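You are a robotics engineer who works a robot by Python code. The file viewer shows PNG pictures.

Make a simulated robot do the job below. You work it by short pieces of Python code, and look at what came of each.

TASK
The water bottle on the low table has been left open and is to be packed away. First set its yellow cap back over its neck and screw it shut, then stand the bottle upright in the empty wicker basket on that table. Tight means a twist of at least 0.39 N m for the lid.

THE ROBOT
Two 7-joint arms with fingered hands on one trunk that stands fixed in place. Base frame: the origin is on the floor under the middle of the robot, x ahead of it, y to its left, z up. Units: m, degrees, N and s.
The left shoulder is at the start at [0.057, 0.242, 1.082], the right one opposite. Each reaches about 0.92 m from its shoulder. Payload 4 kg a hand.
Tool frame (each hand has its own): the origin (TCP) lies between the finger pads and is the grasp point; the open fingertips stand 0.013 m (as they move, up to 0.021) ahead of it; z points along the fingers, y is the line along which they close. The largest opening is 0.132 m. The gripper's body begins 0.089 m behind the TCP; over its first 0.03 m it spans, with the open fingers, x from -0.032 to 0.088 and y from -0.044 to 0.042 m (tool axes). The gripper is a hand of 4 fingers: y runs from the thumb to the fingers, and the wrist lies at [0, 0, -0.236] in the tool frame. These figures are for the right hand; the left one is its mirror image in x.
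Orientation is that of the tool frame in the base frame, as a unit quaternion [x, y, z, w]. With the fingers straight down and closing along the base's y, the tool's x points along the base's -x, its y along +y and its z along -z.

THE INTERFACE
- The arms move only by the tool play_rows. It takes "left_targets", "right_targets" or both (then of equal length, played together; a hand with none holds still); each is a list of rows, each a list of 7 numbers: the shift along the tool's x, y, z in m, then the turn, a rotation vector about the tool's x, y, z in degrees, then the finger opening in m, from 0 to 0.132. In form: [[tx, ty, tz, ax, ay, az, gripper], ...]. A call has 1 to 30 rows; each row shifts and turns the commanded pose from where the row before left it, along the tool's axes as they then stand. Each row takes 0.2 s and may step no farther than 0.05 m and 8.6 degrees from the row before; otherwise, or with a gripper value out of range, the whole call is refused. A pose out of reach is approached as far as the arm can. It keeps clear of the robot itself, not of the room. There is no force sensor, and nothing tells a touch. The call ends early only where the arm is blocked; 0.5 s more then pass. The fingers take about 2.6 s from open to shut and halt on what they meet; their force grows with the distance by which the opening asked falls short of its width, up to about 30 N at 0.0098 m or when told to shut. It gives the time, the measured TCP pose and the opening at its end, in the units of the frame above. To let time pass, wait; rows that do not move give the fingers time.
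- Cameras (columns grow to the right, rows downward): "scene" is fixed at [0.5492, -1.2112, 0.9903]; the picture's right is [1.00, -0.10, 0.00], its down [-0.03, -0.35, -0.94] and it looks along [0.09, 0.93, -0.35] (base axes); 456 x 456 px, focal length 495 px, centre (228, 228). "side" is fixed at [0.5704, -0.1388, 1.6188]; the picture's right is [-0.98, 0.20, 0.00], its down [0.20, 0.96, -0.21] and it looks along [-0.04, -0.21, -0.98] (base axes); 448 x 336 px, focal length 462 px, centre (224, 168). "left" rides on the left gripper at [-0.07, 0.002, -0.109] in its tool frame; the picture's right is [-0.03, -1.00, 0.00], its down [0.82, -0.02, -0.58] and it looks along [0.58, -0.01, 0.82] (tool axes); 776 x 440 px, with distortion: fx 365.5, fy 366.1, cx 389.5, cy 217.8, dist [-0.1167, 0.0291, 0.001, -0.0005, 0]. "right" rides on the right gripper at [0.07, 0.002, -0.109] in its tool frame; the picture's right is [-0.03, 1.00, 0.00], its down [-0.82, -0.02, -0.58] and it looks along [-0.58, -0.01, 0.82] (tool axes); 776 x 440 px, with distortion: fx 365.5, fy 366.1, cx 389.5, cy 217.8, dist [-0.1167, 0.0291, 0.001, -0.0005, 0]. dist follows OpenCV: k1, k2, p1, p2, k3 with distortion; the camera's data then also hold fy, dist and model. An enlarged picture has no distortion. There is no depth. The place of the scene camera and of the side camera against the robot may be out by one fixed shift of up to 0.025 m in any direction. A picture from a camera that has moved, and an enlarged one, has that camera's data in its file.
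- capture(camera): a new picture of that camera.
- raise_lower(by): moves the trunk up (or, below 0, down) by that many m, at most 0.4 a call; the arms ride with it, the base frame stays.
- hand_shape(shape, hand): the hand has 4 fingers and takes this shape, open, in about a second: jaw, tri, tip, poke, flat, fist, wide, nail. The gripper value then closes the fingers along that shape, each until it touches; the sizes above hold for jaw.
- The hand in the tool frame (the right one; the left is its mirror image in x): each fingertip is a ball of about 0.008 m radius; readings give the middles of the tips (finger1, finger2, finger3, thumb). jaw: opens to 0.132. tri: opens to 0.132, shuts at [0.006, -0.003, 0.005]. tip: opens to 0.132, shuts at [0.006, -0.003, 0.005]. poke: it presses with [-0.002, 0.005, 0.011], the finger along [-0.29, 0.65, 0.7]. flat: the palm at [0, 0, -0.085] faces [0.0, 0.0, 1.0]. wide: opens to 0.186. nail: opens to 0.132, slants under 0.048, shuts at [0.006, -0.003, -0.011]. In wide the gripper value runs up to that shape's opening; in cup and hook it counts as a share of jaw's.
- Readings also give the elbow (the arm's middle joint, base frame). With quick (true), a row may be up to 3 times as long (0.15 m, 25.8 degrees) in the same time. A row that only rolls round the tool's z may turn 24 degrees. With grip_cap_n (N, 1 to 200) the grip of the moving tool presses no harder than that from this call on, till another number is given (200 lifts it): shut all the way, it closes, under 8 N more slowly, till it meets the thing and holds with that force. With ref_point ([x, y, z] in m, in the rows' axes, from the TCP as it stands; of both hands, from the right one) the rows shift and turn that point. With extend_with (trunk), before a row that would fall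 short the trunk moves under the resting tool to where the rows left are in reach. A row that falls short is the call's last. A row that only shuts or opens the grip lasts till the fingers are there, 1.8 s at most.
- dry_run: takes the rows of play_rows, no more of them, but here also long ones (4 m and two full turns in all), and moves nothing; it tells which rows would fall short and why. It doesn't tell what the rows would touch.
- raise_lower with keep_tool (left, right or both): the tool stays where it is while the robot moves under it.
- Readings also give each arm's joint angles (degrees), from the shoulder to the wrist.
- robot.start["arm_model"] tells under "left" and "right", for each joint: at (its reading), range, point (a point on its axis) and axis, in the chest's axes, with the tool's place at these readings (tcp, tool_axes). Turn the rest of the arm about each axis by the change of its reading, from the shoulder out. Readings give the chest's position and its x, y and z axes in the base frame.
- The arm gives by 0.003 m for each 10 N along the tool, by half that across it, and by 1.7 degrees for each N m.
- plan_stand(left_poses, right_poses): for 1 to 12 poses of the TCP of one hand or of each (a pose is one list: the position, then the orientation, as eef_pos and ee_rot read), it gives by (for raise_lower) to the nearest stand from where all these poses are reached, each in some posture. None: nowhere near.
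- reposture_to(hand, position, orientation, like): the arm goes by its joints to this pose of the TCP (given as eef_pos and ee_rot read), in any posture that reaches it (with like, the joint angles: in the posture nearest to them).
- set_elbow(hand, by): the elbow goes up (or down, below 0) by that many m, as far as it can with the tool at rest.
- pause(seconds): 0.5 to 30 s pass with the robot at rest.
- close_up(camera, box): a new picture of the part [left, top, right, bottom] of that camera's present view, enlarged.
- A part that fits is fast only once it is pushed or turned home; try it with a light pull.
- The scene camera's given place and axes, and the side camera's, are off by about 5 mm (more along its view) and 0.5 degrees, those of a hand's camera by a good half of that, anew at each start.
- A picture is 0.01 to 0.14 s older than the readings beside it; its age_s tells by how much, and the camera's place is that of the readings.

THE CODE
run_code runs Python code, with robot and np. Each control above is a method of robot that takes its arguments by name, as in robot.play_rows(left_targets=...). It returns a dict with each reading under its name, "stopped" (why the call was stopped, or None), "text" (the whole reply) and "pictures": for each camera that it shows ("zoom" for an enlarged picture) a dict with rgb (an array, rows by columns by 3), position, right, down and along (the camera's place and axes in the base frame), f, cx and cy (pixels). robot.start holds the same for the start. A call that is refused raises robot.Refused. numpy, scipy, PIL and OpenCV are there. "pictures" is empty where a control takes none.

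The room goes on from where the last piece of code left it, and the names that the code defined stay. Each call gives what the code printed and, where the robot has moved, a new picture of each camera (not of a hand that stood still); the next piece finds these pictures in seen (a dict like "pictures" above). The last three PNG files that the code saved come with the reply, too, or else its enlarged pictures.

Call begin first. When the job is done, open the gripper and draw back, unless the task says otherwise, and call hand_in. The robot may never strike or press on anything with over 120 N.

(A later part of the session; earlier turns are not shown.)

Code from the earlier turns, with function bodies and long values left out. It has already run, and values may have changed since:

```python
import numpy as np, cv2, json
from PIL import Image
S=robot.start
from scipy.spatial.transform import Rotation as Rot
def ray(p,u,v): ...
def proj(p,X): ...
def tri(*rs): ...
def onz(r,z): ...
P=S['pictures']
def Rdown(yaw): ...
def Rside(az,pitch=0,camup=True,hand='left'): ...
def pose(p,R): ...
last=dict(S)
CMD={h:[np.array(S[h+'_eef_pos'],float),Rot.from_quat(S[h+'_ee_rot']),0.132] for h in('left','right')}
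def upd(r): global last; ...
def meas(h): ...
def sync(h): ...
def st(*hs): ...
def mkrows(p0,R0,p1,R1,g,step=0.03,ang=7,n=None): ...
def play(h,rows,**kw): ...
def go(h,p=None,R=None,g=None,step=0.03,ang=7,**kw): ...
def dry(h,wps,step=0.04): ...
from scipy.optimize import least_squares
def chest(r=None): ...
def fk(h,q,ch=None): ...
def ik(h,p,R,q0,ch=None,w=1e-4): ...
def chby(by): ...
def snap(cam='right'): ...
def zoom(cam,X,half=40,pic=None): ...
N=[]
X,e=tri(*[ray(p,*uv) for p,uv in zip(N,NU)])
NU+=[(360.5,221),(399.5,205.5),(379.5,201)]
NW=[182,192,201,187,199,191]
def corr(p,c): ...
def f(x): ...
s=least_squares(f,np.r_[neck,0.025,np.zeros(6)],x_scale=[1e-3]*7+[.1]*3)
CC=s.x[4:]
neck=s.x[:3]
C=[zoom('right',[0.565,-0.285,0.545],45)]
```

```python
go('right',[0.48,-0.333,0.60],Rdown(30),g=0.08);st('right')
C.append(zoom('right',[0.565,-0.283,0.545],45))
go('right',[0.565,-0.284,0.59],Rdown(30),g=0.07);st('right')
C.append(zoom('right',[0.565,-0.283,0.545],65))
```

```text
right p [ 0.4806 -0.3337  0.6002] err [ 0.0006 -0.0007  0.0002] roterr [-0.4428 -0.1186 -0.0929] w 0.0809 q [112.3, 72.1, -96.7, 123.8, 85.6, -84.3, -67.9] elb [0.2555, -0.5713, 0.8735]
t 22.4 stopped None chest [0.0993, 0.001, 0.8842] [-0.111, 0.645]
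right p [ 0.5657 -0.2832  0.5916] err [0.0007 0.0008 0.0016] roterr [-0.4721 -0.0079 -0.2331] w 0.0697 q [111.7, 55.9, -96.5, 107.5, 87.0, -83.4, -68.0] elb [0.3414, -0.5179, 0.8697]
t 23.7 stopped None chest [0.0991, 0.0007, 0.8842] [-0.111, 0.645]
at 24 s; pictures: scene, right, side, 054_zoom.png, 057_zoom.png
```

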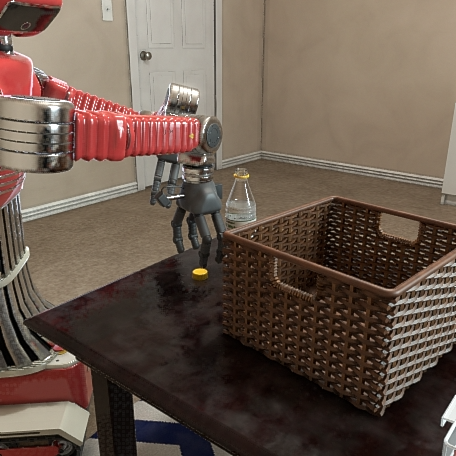

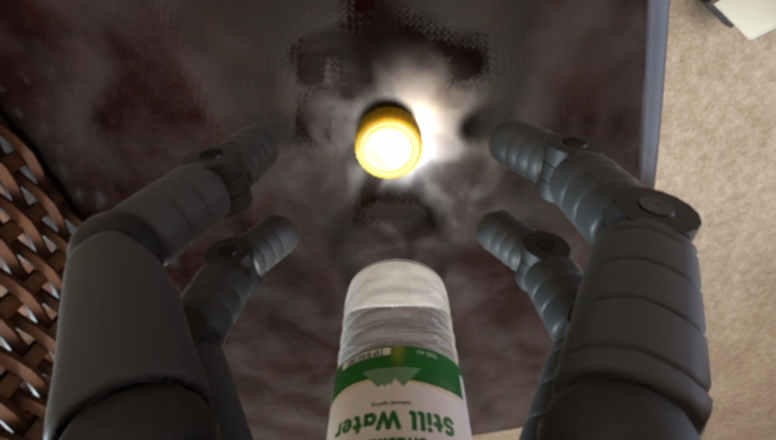

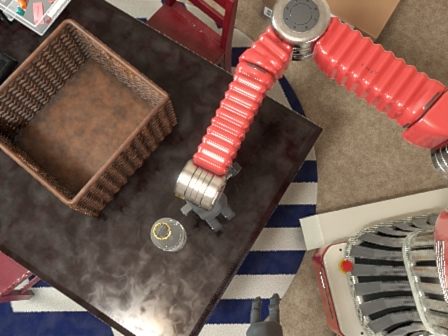

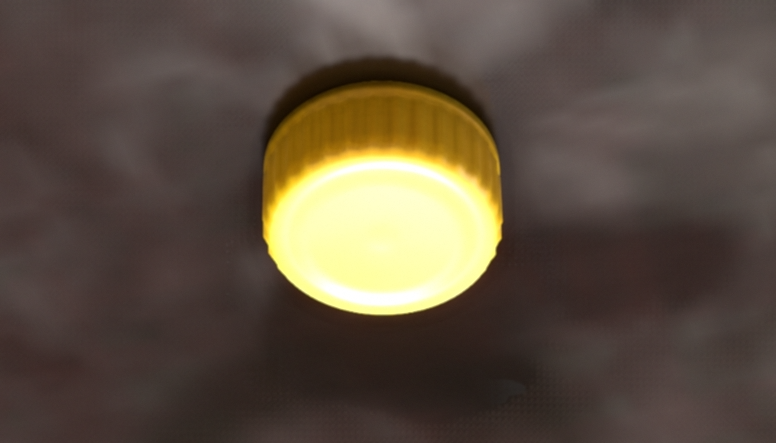

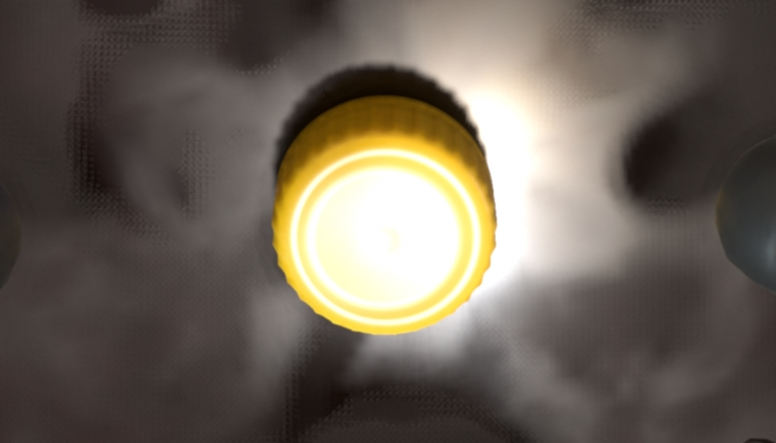

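```python
Cc=[corr(p,CC) for p in C]
X,e=tri(*[ray(p,*uv) for p,uv in zip(Cc,[(393,241),(382.5,238),(385,237)])]);print(X,e);cap=X
for p,w in zip(Cc,(208,240,223)): print('dia',w/p['f']*((X-p['position'])@p['along']))
def circ(c,r,n=60,R=None):
    a=np.linspace(0,2*np.pi,n);pts=np.stack([np.cos(a),np.sin(a),0*a],1)*r
    return np.array(c)+(pts if R is None else R.apply(pts))
for h in(0.011,0.012,0.013,0.014,0.015):
    print(h,[proj(p,circ(cap-[0,0,h],0.015))[:,1].min().round(1) for p in Cc])
print('obs 108,81,96')
print(last['right_fingertips'])
```

```text
[ 0.5667 -0.2822  0.5477] [0.00026839526189487205, 0.00012171543696226795, 0.00036112580520690805]
dia 0.030569429166694997
dia 0.03083700262173976
dia 0.030371350266511485
0.011 [np.float64(116.3), np.float64(92.7), np.float64(100.3)]
0.012 [np.float64(113.8), np.float64(87.5), np.float64(98.0)]
0.013 [np.float64(111.3), np.float64(82.3), np.float64(95.6)]
0.014 [np.float64(108.8), np.float64(77.2), np.float64(93.3)]
0.015 [np.float64(106.3), np.float64(72.1), np.float64(91.0)]
obs 108,81,96
[[0.0183, 0.0422, 0.0055], [-0.0181, 0.0428, 0.0048], [-0.0177, -0.0432, 0.0051], [0.0182, -0.0429, 0.0046]]
at 24 s; pictures: none, as the robot has not moved
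```

```python
def grip(h,g,n=1,**kw):
    return play(h,[[0,0,0,0,0,0,g]]*n,**kw)
for g in(0.04,0.025,0.013):
    grip('right',g,2);print('jaw',g,last['right_gripper_width'],last['right_fingertips'])
r=upd(robot.hand_shape(shape='tri',hand='right'));print(r['right_gripper_width'],r['right_fingertips'])
for g in(0.06,0.04,0.03,0.02):
    grip('right',g,2);print('tri',g,last['right_gripper_width'],last['right_fingertips'])
st('right')
```

```text
jaw 0.04 0.04 [[0.0185, 0.0267, 0.0044], [-0.0183, 0.0273, 0.0054], [-0.0176, -0.027, 0.0056], [0.0178, -0.0284, 0.0049]]
jaw 0.025 0.0241 [[0.0183, 0.0201, 0.0059], [-0.0175, 0.0196, 0.0066], [-0.0178, -0.0199, 0.0052], [0.0181, -0.0207, 0.0049]]
jaw 0.013 0.0131 [[0.0178, 0.0143, 0.0052], [-0.0188, 0.0143, 0.0053], [-0.018, -0.0139, 0.0057], [0.0178, -0.0138, 0.0052]]
0.1245 [[0.0178, 0.0728, 0.0052], [-0.0185, 0.0728, 0.0049], [-0.018, -0.0733, 0.0046], [0.0177, -0.0734, 0.0062]]
tri 0.06 0.0594 [[0.0177, 0.0376, 0.0046], [-0.0174, 0.0376, 0.0045], [-0.018, -0.0371, 0.0056], [0.0175, -0.0377, 0.0055]]
tri 0.04 0.0398 [[0.0182, 0.0268, 0.0056], [-0.0188, 0.0274, 0.0043], [-0.0178, -0.0267, 0.0049], [0.0182, -0.0283, 0.0055]]
tri 0.03 0.0288 [[0.0186, 0.0222, 0.0046], [-0.0178, 0.0217, 0.0053], [-0.0184, -0.0239, 0.0045], [0.0183, -0.0231, 0.0057]]
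tri 0.02 0.0208 [[0.0177, 0.018, 0.0052], [-0.0175, 0.0167, 0.0047], [-0.0174, -0.0172, 0.0046], [0.0179, -0.0178, 0.005]]
right p [ 0.5662 -0.2829  0.5912] err [0.0012 0.0011 0.0012] roterr [-0.3024 -0.1997 -0.0929] w 0.0208 q [111.6, 56.0, -96.5, 107.6, 86.9, -83.3, -68.0] elb [0.343, -0.5183, 0.8659]
t 34.0 stopped None chest [0.0993, 0.0009, 0.8842] [-0.111, 0.645]
at 34 s; pictures: scene, right, side
```

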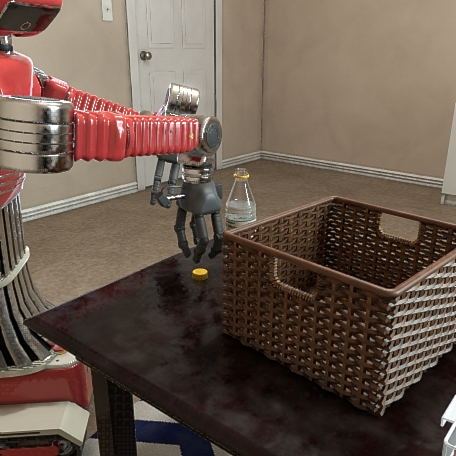

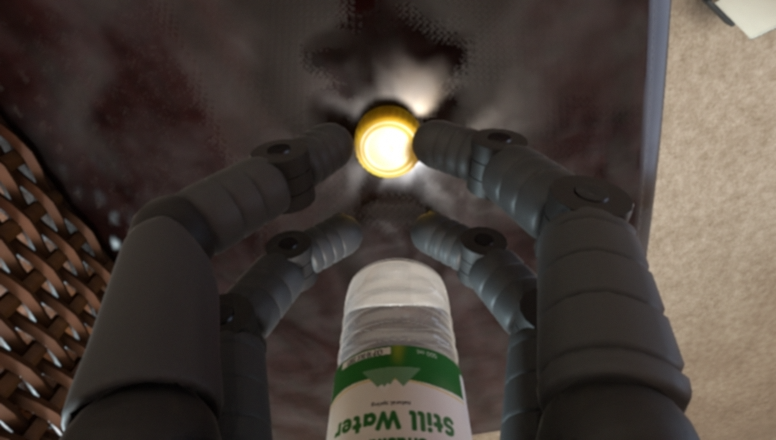

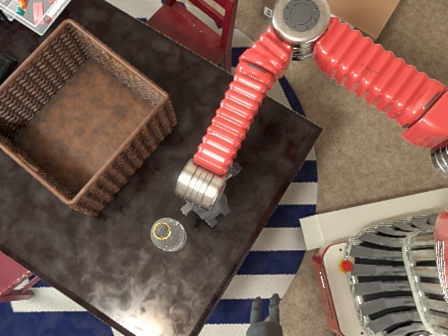

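```python
r=upd(robot.hand_shape(shape='jaw',hand='right'))
CMD['right'][1]=Rot.from_rotvec([-0.44,0.0,-0.1],degrees=True)*CMD['right'][1]
CMD['right'][0]=CMD['right'][0]+[0.0007,0.0004,0.0005]
grip('right',0.032,2)
go('right',[cap[0],cap[1],0.57],Rdown(30),step=0.01);st('right')
go('right',[cap[0],cap[1],0.555],Rdown(30),step=0.005);st('right')
z=zoom('right',cap,90)
z=robot.close_up(camera='scene',box=[162,225,238,301])
```

```text
right p [ 0.5648 -0.2818  0.5699] err [-0.0019  0.0004 -0.0001] roterr [ 0.1404 -0.081  -0.0929] w 0.032 q [109.2, 55.7, -97.0, 107.0, 85.2, -80.9, -68.1] elb [0.3421, -0.5167, 0.8621]
t 38.6 stopped None chest [0.0992, 0.0009, 0.8842] [-0.111, 0.645]
right p [ 0.5657 -0.2816  0.5537] err [-0.001   0.0006 -0.0013] roterr [ 0.1404 -0.081  -0.0929] w 0.032 q [107.6, 55.4, -97.4, 106.3, 83.9, -79.5, -68.2] elb [0.3455, -0.5158, 0.8527]
t 39.5 stopped None chest [0.0993, 0.0009, 0.8842] [-0.111, 0.645]
at 40 s; pictures: scene, right, side, 073_zoom.png, 074_zoom.png
```

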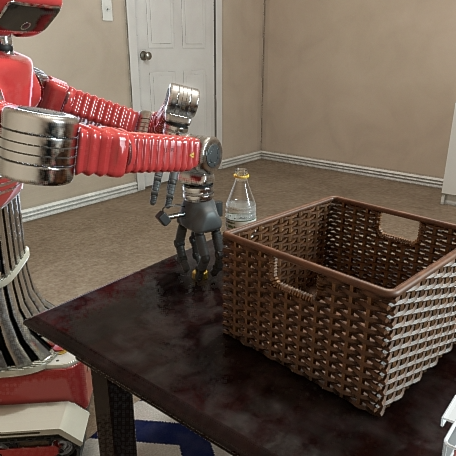

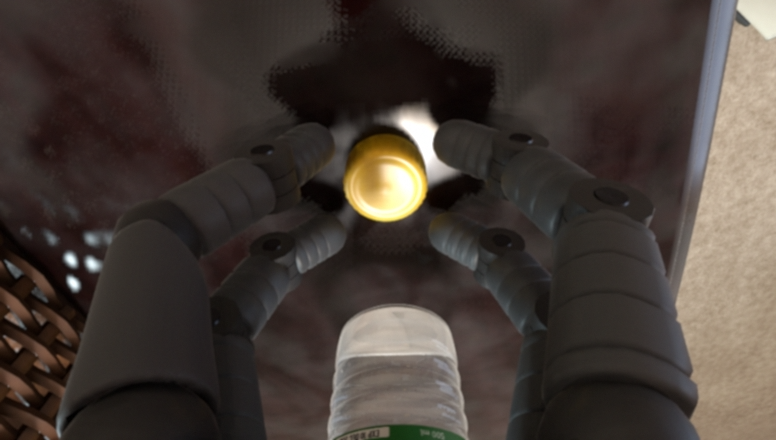

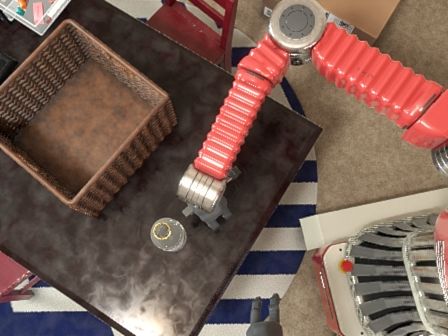

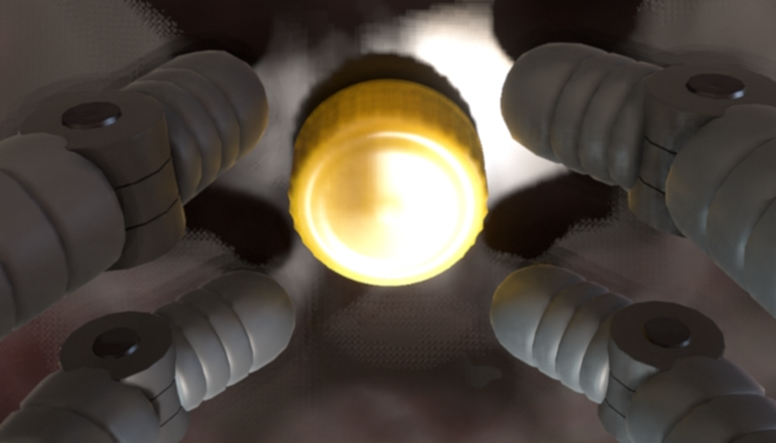

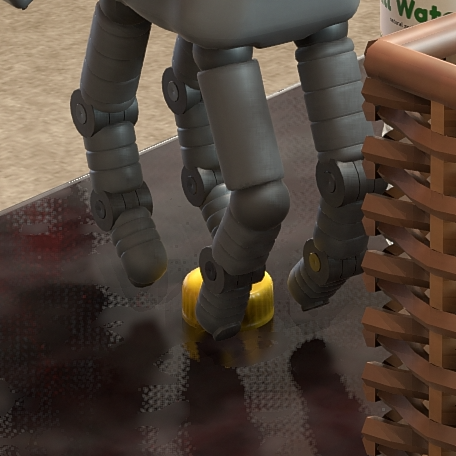

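```python
go('right',[cap[0]+0.0005,cap[1]-0.0003,0.5485],Rdown(30),step=0.003);st('right')
grip('right',0.0,3,grip_cap_n=12);st('right');print(last['right_fingertips'])
za=zoom('right',cap,90)
go('right',CMD['right'][0]+[0,0,0.03],step=0.008);st('right');print(last['right_fingertips'])
zb=zoom('right',meas('right')[0],90)
z=robot.close_up(camera='scene',box=[162,210,238,286])
```

```text
right p [ 0.5669 -0.2828  0.5485] err [-0.0003 -0.0003  0.    ] roterr [ 0.0297 -0.1107 -0.0929] w 0.0326 q [106.9, 55.2, -97.5, 105.8, 83.3, -78.8, -68.4] elb [0.3415, -0.5148, 0.8493]
t 40.4 stopped None chest [0.0989, 0.001, 0.8843] [-0.111, 0.645]
right p [ 0.5691 -0.2826  0.548 ] err [ 0.0019 -0.0001 -0.0005] roterr [-0.1621 -0.2807 -0.0929] w 0.0107 q [107.0, 55.1, -97.5, 105.7, 83.1, -79.1, -68.4] elb [0.3442, -0.5154, 0.8538]
t 41.5 stopped None chest [0.099, 0.001, 0.8843] [-0.111, 0.645]
[[0.018, 0.0145, 0.0052], [-0.0178, 0.013, 0.0047], [-0.0183, -0.0134, 0.0059], [0.0182, -0.0139, 0.0063]]
right p [ 0.5668 -0.2819  0.5786] err [-0.0004  0.0006  0.0001] roterr [ 0.1701 -0.1918 -0.2036] w 0.0092 q [109.2, 55.8, -95.5, 106.9, 85.6, -82.2, -68.4] elb [0.3435, -0.5192, 0.8591]
t 42.7 stopped None chest [0.0992, 0.001, 0.8842] [-0.111, 0.645]
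[[0.0179, 0.011, 0.0034], [-0.0186, 0.0085, 0.004], [-0.0173, -0.0071, 0.0037], [0.0193, -0.0091, 0.0036]]
at 43 s; pictures: scene, right, side, 079_zoom.png, 082_zoom.png, 083_zoom.png
```

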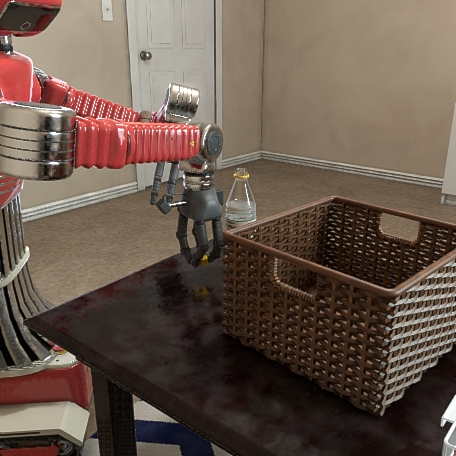

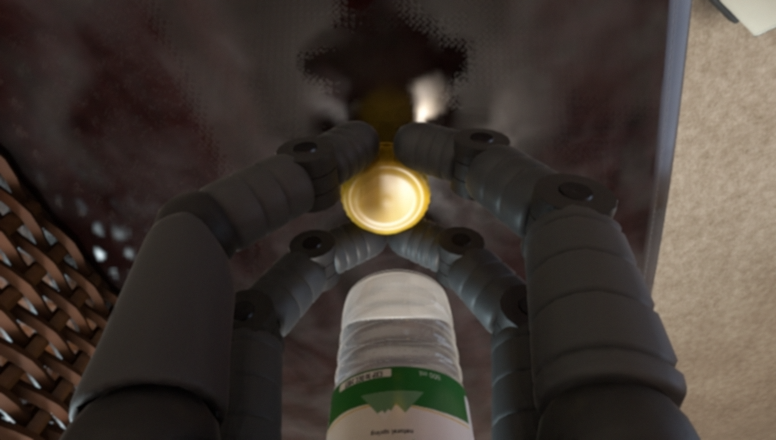

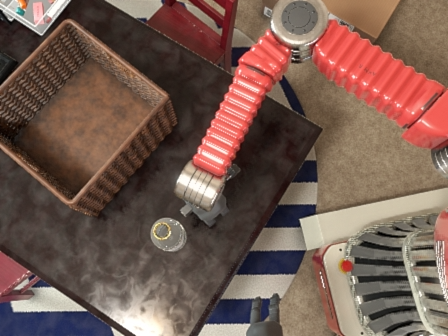

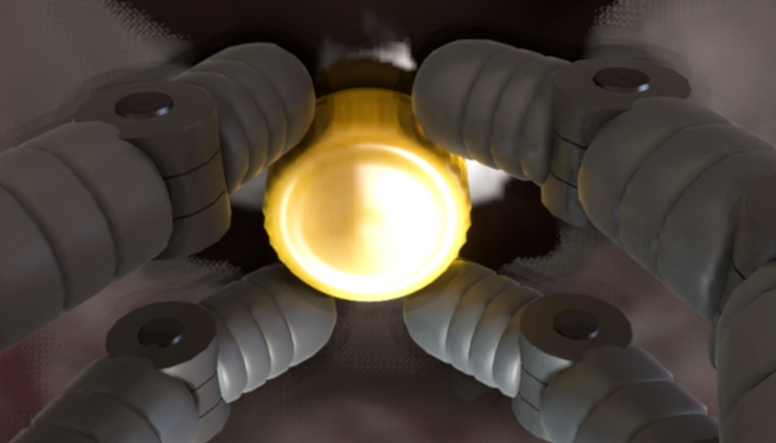

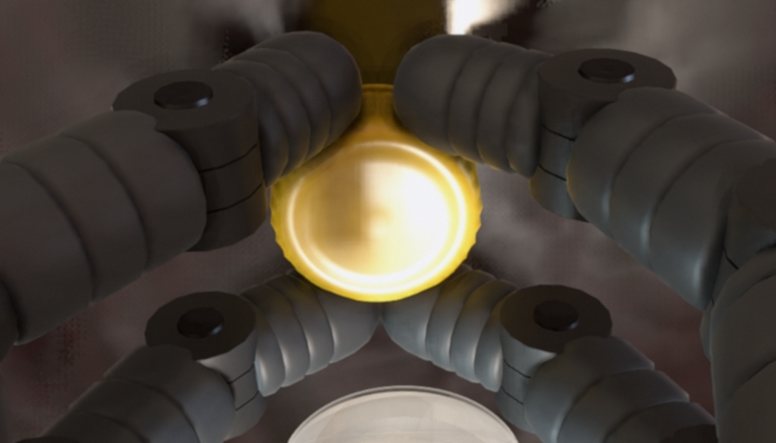

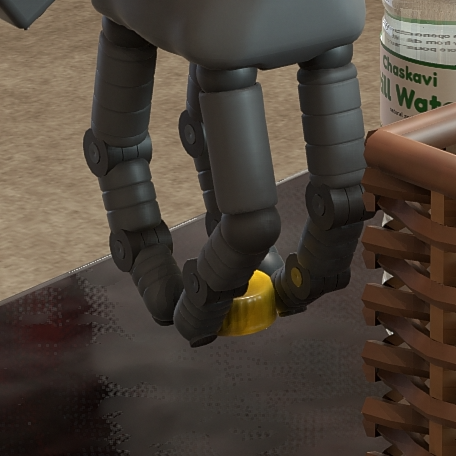

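```python
r=upd(robot.pause(seconds=2));print(r['right_gripper_width'],r['right_fingertips'])
zc=zoom('right',meas('right')[0],90)
go('right',R=Rdown(-6),ang=10);st('right');print(last['right_fingertips'])
z=robot.close_up(camera='scene',box=[162,210,238,286])
go('right',R=Rdown(84),ang=10);st('right');print(last['right_fingertips'])
z=robot.close_up(camera='scene',box=[162,210,238,286])
```

```text
0.0092 [[0.0179, 0.011, 0.0034], [-0.0186, 0.0085, 0.004], [-0.0173, -0.0071, 0.0037], [0.0193, -0.0091, 0.0036]]
right p [ 0.5664 -0.2833  0.5771] err [-0.0008 -0.0008 -0.0014] roterr [-0.      0.     -0.0737] w 0.0092 q [109.4, 56.0, -95.5, 107.1, 85.6, -82.3, -32.4] elb [0.3433, -0.5163, 0.8591]
t 46.0 stopped None chest [0.1, 0.0006, 0.883] [-0.111, 0.645]
[[0.0179, 0.011, 0.0034], [-0.0186, 0.0085, 0.004], [-0.0173, -0.0071, 0.0037], [0.0193, -0.0091, 0.0036]]
right p [ 0.5674 -0.2823  0.5774] err [ 0.0002  0.0002 -0.0011] roterr [ 0.0767 -0.0852 -0.    ] w 0.0092 q [109.8, 55.6, -97.0, 106.7, 85.6, -81.4, -122.5] elb [0.3456, -0.5146, 0.8676]
t 48.2 stopped None chest [0.0987, 0.0003, 0.886] [-0.111, 0.645]
[[0.0179, 0.011, 0.0034], [-0.0186, 0.0085, 0.004], [-0.0181, -0.0084, 0.0028], [0.0193, -0.0091, 0.0036]]
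at 48 s; pictures: scene, right, side, 087_zoom.png, 089_zoom.png, 091_zoom.png
```

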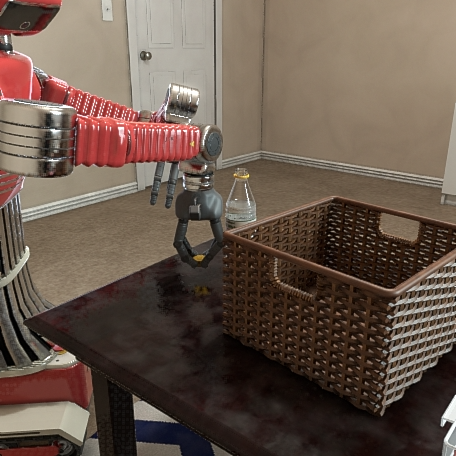

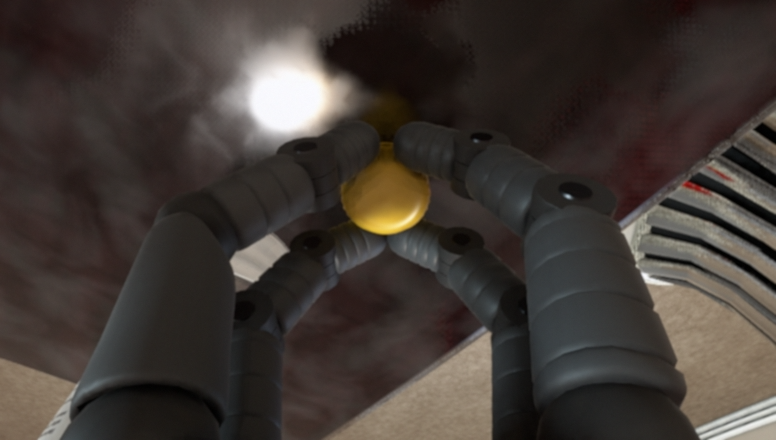

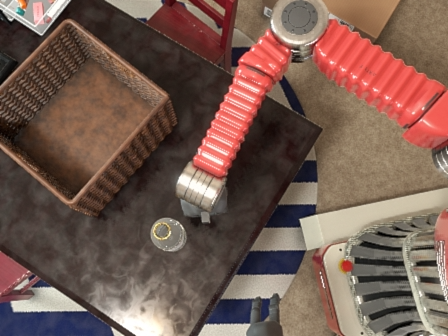

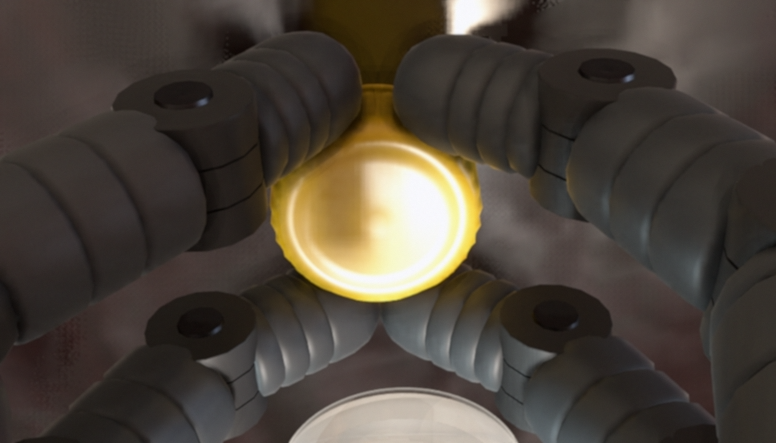

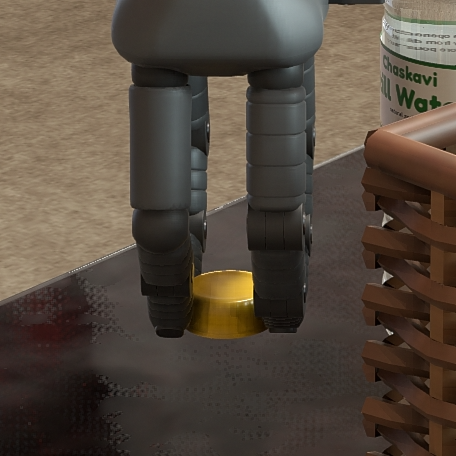

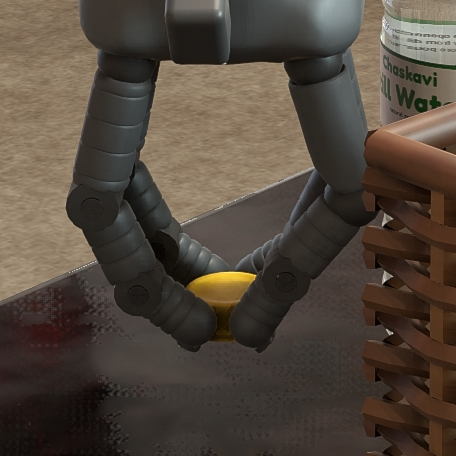

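```python
go('right',[0.555,-0.30,0.70],Rdown(84));go('right',[0.57,-0.31,0.80],Rdown(84));st('right')
AZ=-60;RL=Rside(AZ);zl=RL.apply([0,0,1.])
B=np.array([neck[0],neck[1],0.615])
wps=[([0.52,0.0,0.68],Rside(-30,50)),(B-0.16*zl+[0,0,0.05],Rside(AZ,10)),(B-0.12*zl,RL),(B,RL)]
r=dry('left',wps)
q=np.array(last['left_joint angles'])
for p,R in wps:
    q,e=ik('left',np.array(p),R,q);print(q.round(0),e,fk('left',q)[2][3],fk('left',q)[2][5])
```

```text
right p [ 0.5691 -0.3115  0.7968] err [-0.0009 -0.0015 -0.0032] roterr [ 0.0767 -0.0852 -0.1619] w 0.0091 q [130.0, 56.1, -86.7, 100.7, 102.9, -105.0, -127.2] elb [0.3322, -0.5176, 0.9417]
t 50.9 stopped None chest [0.1004, 0.0003, 0.8824] [-0.111, 0.645]
every row is in reach
left fingertips at the last pose, as now bent (base frame): [[0.722, -0.196, 0.631], [0.722, -0.196, 0.595], [0.593, -0.27, 0.595], [0.594, -0.27, 0.631]]
[ 85.  27. -66. 136.  41. -98. 150.] 2.2410112987189746e-06 [0.4167 0.3753 0.7303] [0.3884 0.076  0.861 ]
[ 69.  35. -70. 119.  17. -24. 128.] 1.338755704180136e-07 [0.3506 0.42   0.6708] [0.4591 0.1126 0.706 ]
[ 56.  25. -64. 104.   8.  -7. 122.] 5.5180421404966644e-08 [0.315  0.3657 0.6046] [0.4773 0.0811 0.6149]
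[ 65.   7. -67.  81.   8.  -4. 122.] 3.742686603595644e-08 [0.3668 0.2571 0.6193] [ 0.5373 -0.0228  0.6149]
at 51 s; pictures: scene, right, side
```

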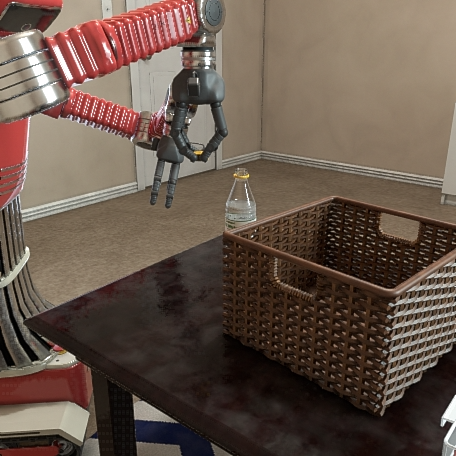

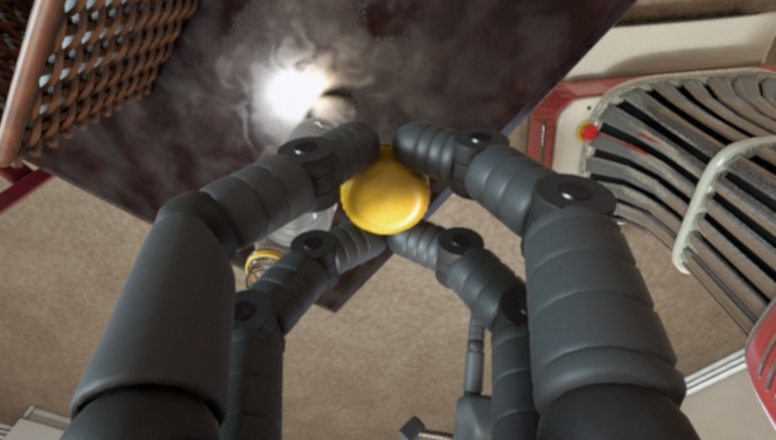

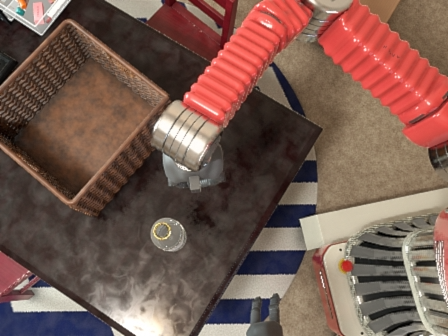

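```python
for p,R in wps[:2]:
    r=go('left',p,R);st('left')
    if r['stopped']:break
else:
    go('left',B-0.12*zl+[0,0,0.01],RL);st()
```

```text
left p [ 0.5197 -0.0016  0.6805] err [-0.0003 -0.0016  0.0005] roterr [ 0.2192  0.3299 -0.1915] w 0.1322 q [90.9, 28.4, -72.0, 134.7, 43.5, -93.0, 154.4] elb [0.4254, 0.3838, 0.764]
t 53.6 stopped None chest [0.0989, 0.0012, 0.8834] [-0.111, 0.645]
left p [ 0.5753 -0.0899  0.6637] err [-0.0002 -0.001  -0.0013] roterr [ 0.1873  0.1111 -0.085 ] w 0.1322 q [73.0, 35.2, -74.8, 118.1, 12.1, -23.4, 135.9] elb [0.3579, 0.4194, 0.6888]
t 55.6 stopped None chest [0.0988, 0.0012, 0.8837] [-0.111, 0.645]
left p [ 0.5959 -0.1235  0.6245] err [ 0.0004  0.0001 -0.0005] roterr [ 0.0514  0.2511 -0.2036] w 0.1322 q [59.0, 25.4, -66.3, 103.8, -0.1, -7.8, 133.0] elb [0.3242, 0.3706, 0.6156]
right p [ 0.5688 -0.3113  0.7972] err [-0.0012 -0.0013 -0.0028] roterr [-0.      0.     -0.1619] w 0.0091 q [129.7, 56.1, -86.9, 100.7, 102.7, -104.8, -127.3] elb [0.3296, -0.5187, 0.9424]
t 56.5 stopped None chest [0.0986, 0.0013, 0.8838] [-0.111, 0.645]
at 56 s; pictures: scene, left, side
```

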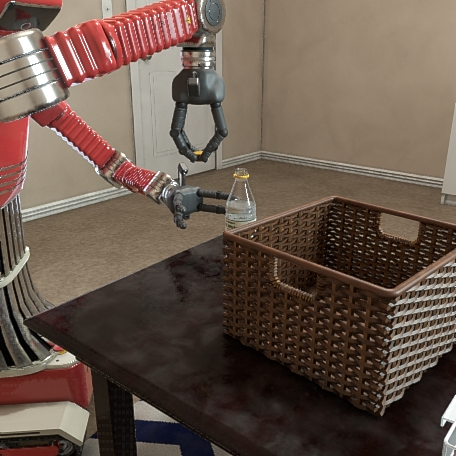

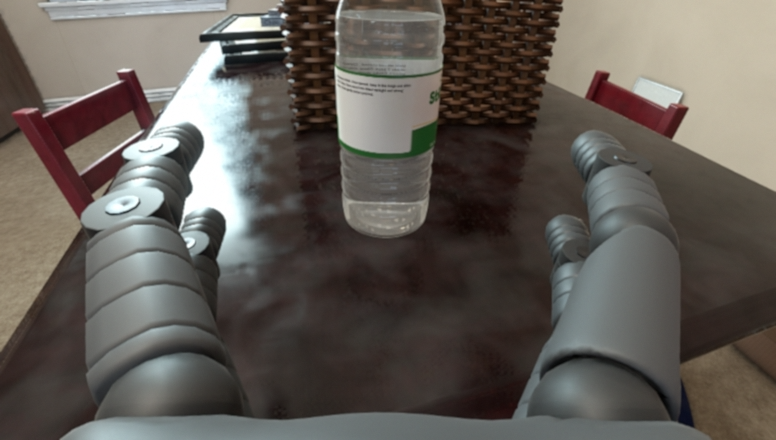

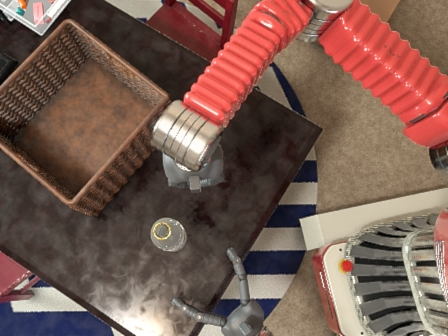

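```python
def overlay(p,curves,name,col=(255,0,0)):
    im=p['rgb'].copy()
    for c in curves:
        uv=proj(p,c)
        cv2.polylines(im,[np.round(uv*16).astype(np.int32)],False,col,1,cv2.LINE_AA,4)
    Image.fromarray(im).save(name)
pl=snap('left')
overlay(pl,[circ([neck[0],neck[1],z],0.0315) for z in(0.534,0.56,0.597,0.633,0.665)],'ov.png')
CMD['left'][1]=Rot.from_rotvec([0.15,0.2,-0.15],degrees=True)*CMD['left'][1]
go('left',B-0.05*zl,RL,step=0.02);go('left',B-0.003*zl,RL,step=0.012);st('left')
pl=snap('left')
overlay(pl,[circ([neck[0],neck[1],z],0.0315) for z in(0.534,0.56,0.597,0.633)],'ov2.png')
```

```text
left p [ 0.6562 -0.2267  0.613 ] err [ 0.0022 -0.0018 -0.002 ] roterr [0.0514 0.251  0.0178] w 0.1322 q [65.4, 7.1, -67.9, 80.1, 1.6, -3.4, 130.0] elb [0.3676, 0.258, 0.6246]
t 58.9 stopped None chest [0.0988, 0.0013, 0.8838] [-0.111, 0.645]
at 59 s; pictures: scene, left, side, ov.png, ov2.png
```

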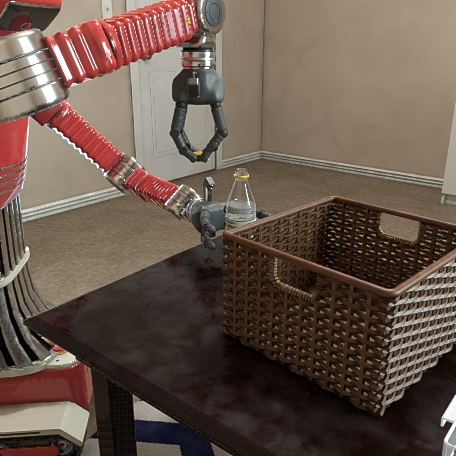

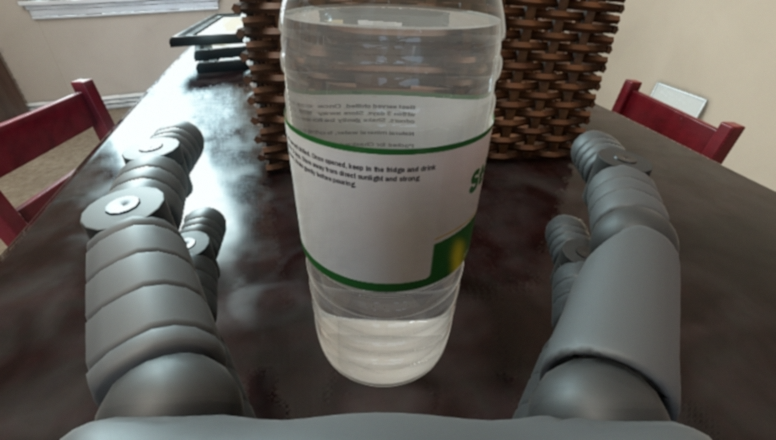

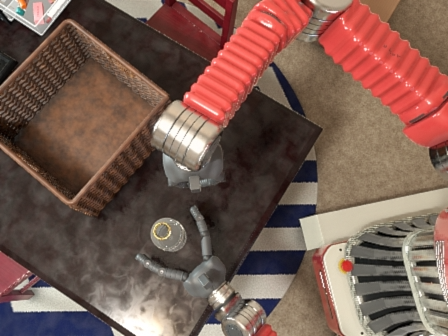

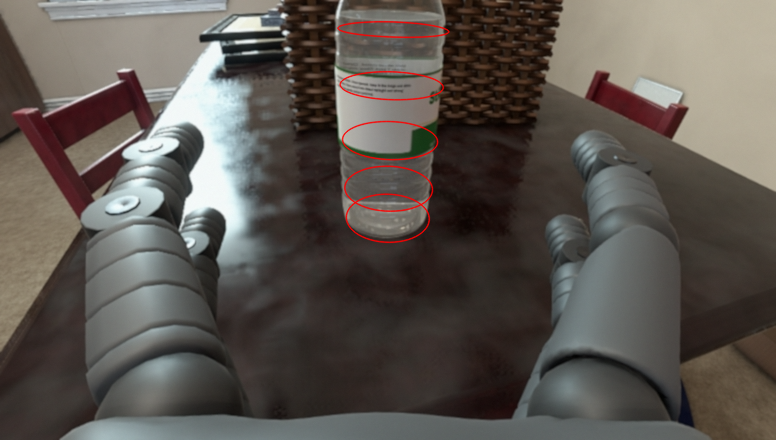

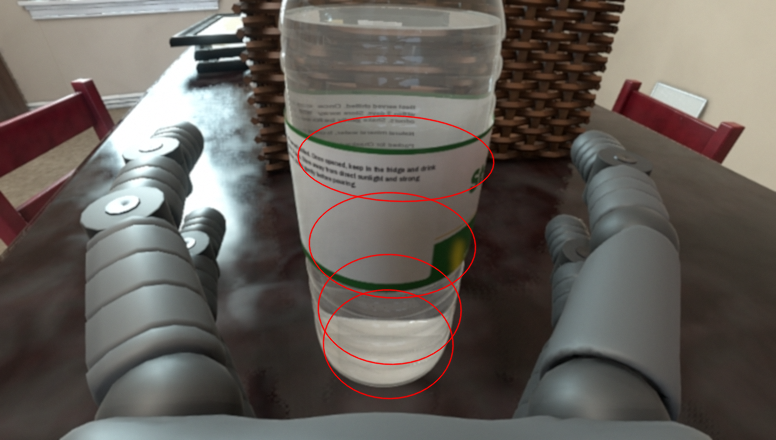

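```python
s0=robot.close_up(camera='scene',box=[202,160,278,236])['pictures']['zoom']
grip('left',0.075,2);st('left')
grip('left',0.0,4,grip_cap_n=6);st('left');print(last['left_fingertips'])
grip('left',0.0,6,grip_cap_n=22);st('left');print(last['left_fingertips'])
r=upd(robot.pause(seconds=1));print(r['left_gripper_width'],r['left_fingertips'])
s1=robot.close_up(camera='scene',box=[202,160,278,236])['pictures']['zoom']
s2=robot.close_up(camera='side',box=[130,180,230,270])['pictures']['zoom']
```

```text
left p [ 0.656  -0.2265  0.613 ] err [ 0.002  -0.0016 -0.002 ] roterr [ 0.1621  0.2807 -0.0929] w 0.0755 q [65.4, 7.2, -67.9, 80.2, 1.6, -3.5, 130.0] elb [0.3667, 0.2566, 0.627]
t 60.7 stopped None chest [0.0988, 0.0012, 0.8838] [-0.111, 0.645]
left p [ 0.6562 -0.2269  0.613 ] err [ 0.0022 -0.002  -0.002 ] roterr [0.0514 0.251  0.0178] w 0.0574 q [65.4, 7.1, -67.9, 80.1, 1.6, -3.5, 130.0] elb [0.3668, 0.2559, 0.6229]
t 62.5 stopped None chest [0.0988, 0.0012, 0.8838] [-0.111, 0.645]
[[-0.0183, 0.0365, 0.0045], [0.0179, 0.0356, 0.0057], [0.0178, -0.0366, 0.0056], [-0.0174, -0.0369, 0.0047]]
left p [ 0.656  -0.2271  0.6131] err [ 0.002  -0.0022 -0.0019] roterr [ 0.0217  0.3618 -0.0929] w 0.0537 q [65.4, 7.1, -67.9, 80.1, 1.6, -3.4, 130.0] elb [0.3681, 0.2583, 0.6242]
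t 63.8 stopped None chest [0.0988, 0.0011, 0.8838] [-0.111, 0.645]
[[-0.018, 0.0343, 0.0055], [0.0184, 0.0352, 0.005], [0.0181, -0.0343, 0.0052], [-0.0179, -0.0346, 0.0051]]
0.0537 [[-0.018, 0.0343, 0.0055], [0.0184, 0.0352, 0.005], [0.0181, -0.0343, 0.0052], [-0.0179, -0.0346, 0.0051]]
at 65 s; pictures: scene, left, side, 106_zoom.png, 111_zoom.png, 112_zoom.png
```

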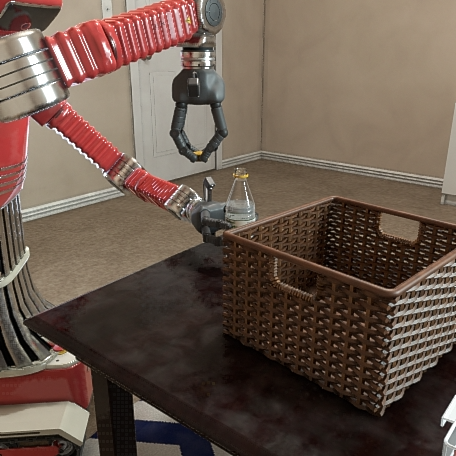

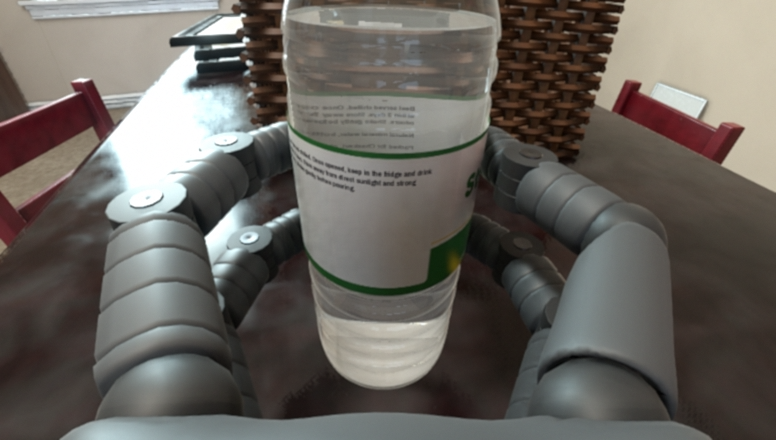

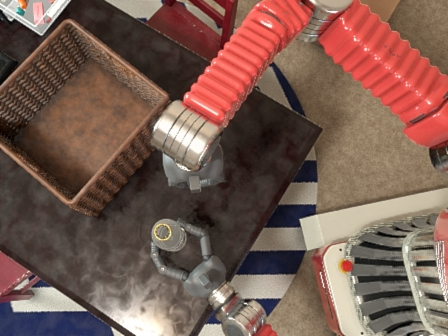

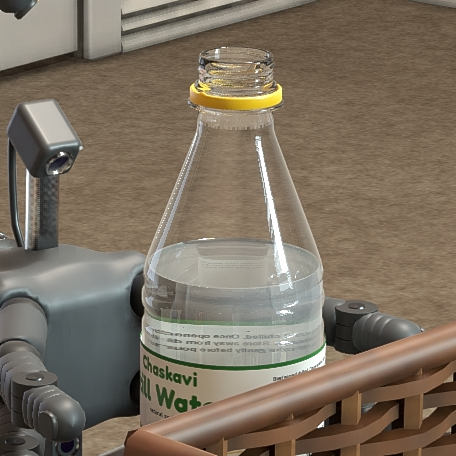

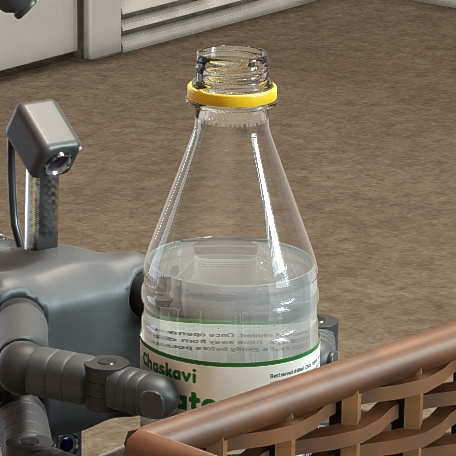

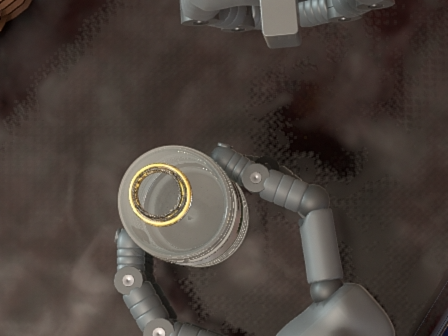

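```python
neck2=neck+[-0.0018,0.0024,0]
def fwd(yaw): return np.array([np.cos(np.radians(yaw)),np.sin(np.radians(yaw)),0])
go('right',np.r_[neck2[:2],0.81]+0.03*fwd(84),Rdown(84));st('right')
M=[zoom('right',neck2,55)]
go('right',np.r_[neck2[:2],0.81]+0.03*fwd(0),Rdown(0),ang=8);st('right')
M.append(zoom('right',neck2,55))
zc=zoom('right',meas('right')[0],60);zc_pose=meas('right')
```

```text
right p [ 0.6555 -0.1946  0.8082] err [-0.0013  0.0007 -0.0018] roterr [-0.1619  0.0085 -0.1619] w 0.0088 q [129.7, 32.8, -89.2, 78.5, 102.2, -102.5, -126.7] elb [0.4195, -0.4081, 0.9689]
t 66.3 stopped None chest [0.0987, 0.0011, 0.8839] [-0.111, 0.645]
right p [ 0.6814 -0.227   0.8087] err [-0.0023 -0.0019 -0.0013] roterr [ 0.      0.     -0.1146] w 0.0088 q [132.0, 32.4, -94.4, 71.2, 103.5, -100.7, -50.6] elb [0.4194, -0.407, 0.975]
t 68.9 stopped None chest [0.0991, 0.0012, 0.8831] [-0.111, 0.645]
at 69 s; pictures: scene, right, left, side, 116_zoom.png, 119_zoom.png, 121_zoom.png
```

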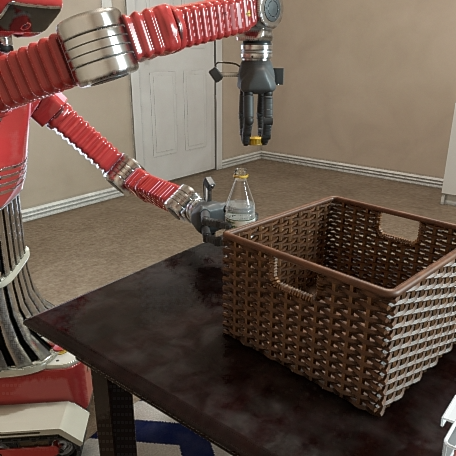

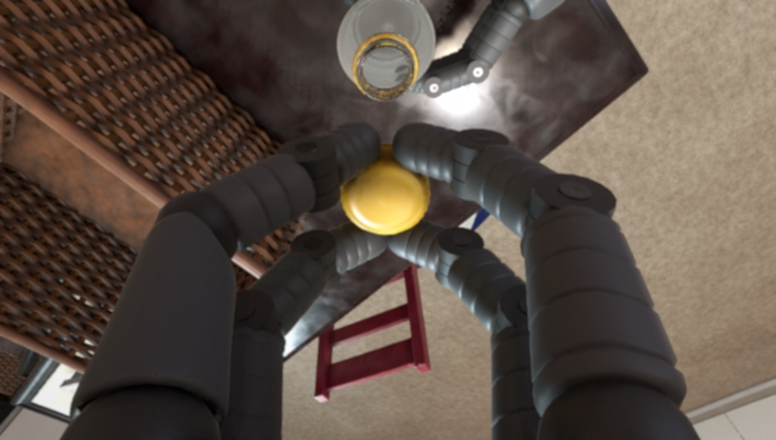

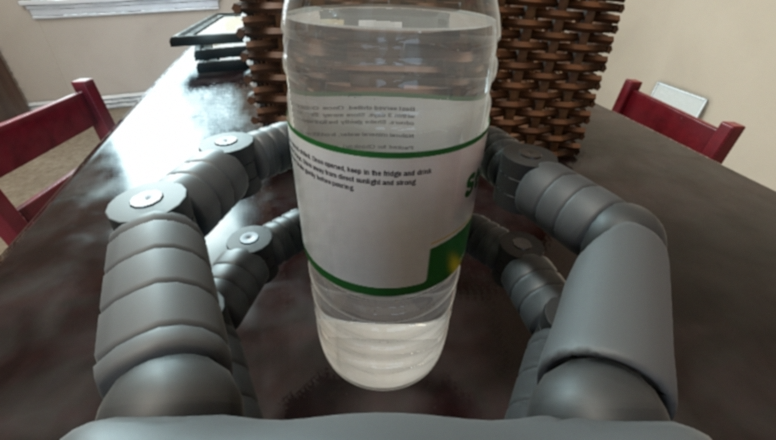

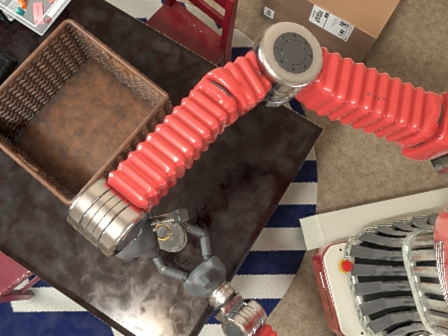

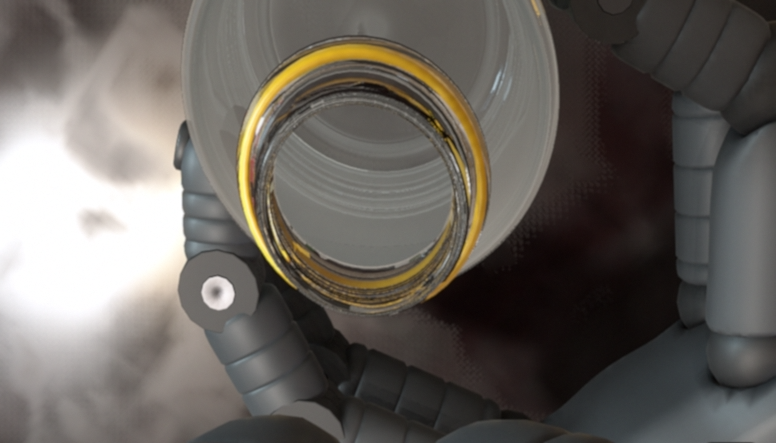

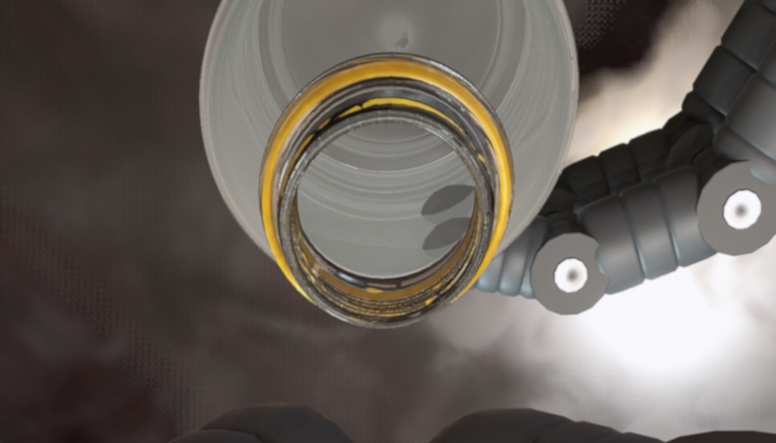

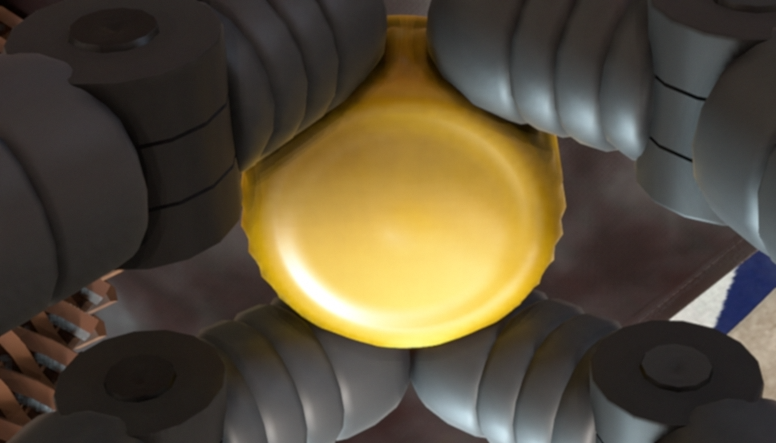

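```python
Mc=[corr(p,CC) for p in M]
print(tri(ray(Mc[0],363,204),ray(Mc[1],385,219)))
a=onz(ray(Mc[0],363,204),0.7478);b=onz(ray(Mc[1],385,219),0.7478);print(a,b)
neck3=(a+b)/2
zq=corr(zc,CC);o,d=ray(zq,403,228);dep=0.0305*zq['f']/322
X=o+d*dep/(d@zq['along']);print('cap top in tool',zc_pose[1].inv().apply(X-zc_pose[0]))
X=onz((o,d),zc_pose[0][2]-0.0003);print('cap top in tool (z known)',zc_pose[1].inv().apply(X-zc_pose[0]))
go('right',np.r_[neck3[:2],0.80],Rdown(60),ang=10)
go('right',np.r_[neck3[:2],0.79],Rdown(114),ang=10)
go('right',np.r_[neck3[:2],0.772],Rdown(114),step=0.006);st('right')
z=zoom('right',meas('right')[0]-[0,0,0.015],80)
s1=robot.close_up(camera='scene',box=[202,130,278,206])['pictures']['zoom']
```

```text
(array([ 0.6558, -0.2249,  0.7403]), [0.0001388627159856912, 0.0001388627159856076])
[ 0.6553 -0.2266  0.7478] [ 0.6541 -0.2247  0.7478]
cap top in tool [-0.0005  0.0021 -0.0025]
cap top in tool (z known) [-0.0023  0.002   0.0003]
Traceback (most recent call last):
  File "code22", line 9, in <module>
    go('right',np.r_[neck3[:2],0.80],Rdown(60),ang=10)
    ~~^^^^^^^^^^^^^^^^^^^^^^^^^^^^^^^^^^^^^^^^^^^^^^^^
  File "code5", line 37, in go
    return play(h,mkrows(p0,R0,p0 if p is None else p,R0 if R is None else R,g0 if g is None else g,step,ang),**kw)
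  File "code5", line 29, in play
    r=upd(robot.play_rows(**{h+'_targets':ch},**kw))
          ~~~~~~~~~~~~~~~^^^^^^^^^^^^^^^^^^^^^^^^^^
Refused: row 1 steps farther than a row can; nothing moved
at 69 s; pictures: scene, side
```

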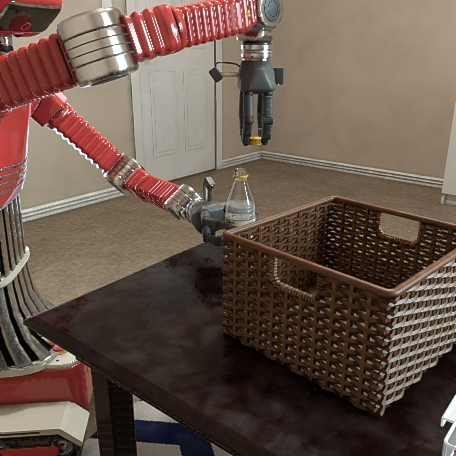

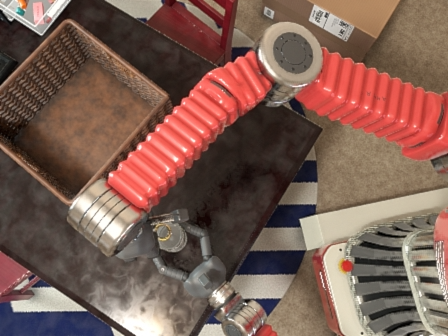

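```python
r=robot.capture(camera='right');print(r['text']);print(r.keys())
p=r['pictures']['right'];pm,Rm=meas('right')
print(Rm.inv().apply(p['position']-pm),Rm.inv().apply(zc['position']-pm),Rm.inv().apply(p['along']),Rm.inv().apply(p['right']))
r=upd(robot.pause(seconds=0.5));st('right');p=snap();pm,Rm=meas('right')
print(Rm.inv().apply(p['position']-pm),Rm.inv().apply(p['along']),Rm.inv().apply(p['right']))
pm=np.array(S['right_eef_pos']);Rm=Rot.from_quat(S['right_ee_rot']);p=P['right']
print(Rm.inv().apply(p['position']-pm),Rm.inv().apply(p['along']),Rm.inv().apply(p['right']))
```

```text
taken
dict_keys(['stopped', 'text', 'taken', 'pictures'])
[ 0.0691  0.0042 -0.1082] [ 0.0691  0.0042 -0.1082] [-0.5767 -0.0141  0.8169] [-0.0234  0.9996  0.0008]
right p [ 0.6815 -0.2269  0.8085] err [-0.0022 -0.0018 -0.0015] roterr [0. 0. 0.] w 0.0088 q [132.0, 32.4, -94.4, 71.2, 103.5, -100.7, -50.7] elb [0.4194, -0.407, 0.975]
t 69.4 stopped None chest [0.0991, 0.0012, 0.8831] [-0.111, 0.645]
[ 0.0691  0.0041 -0.1082] [-0.5769 -0.0142  0.8167] [-0.0233  0.9997  0.001 ]
[ 0.0708  0.0016 -0.1075] [-0.5742 -0.0117  0.8187] [-0.0254  0.9996 -0.0035]
at 69 s; pictures: scene, side
```

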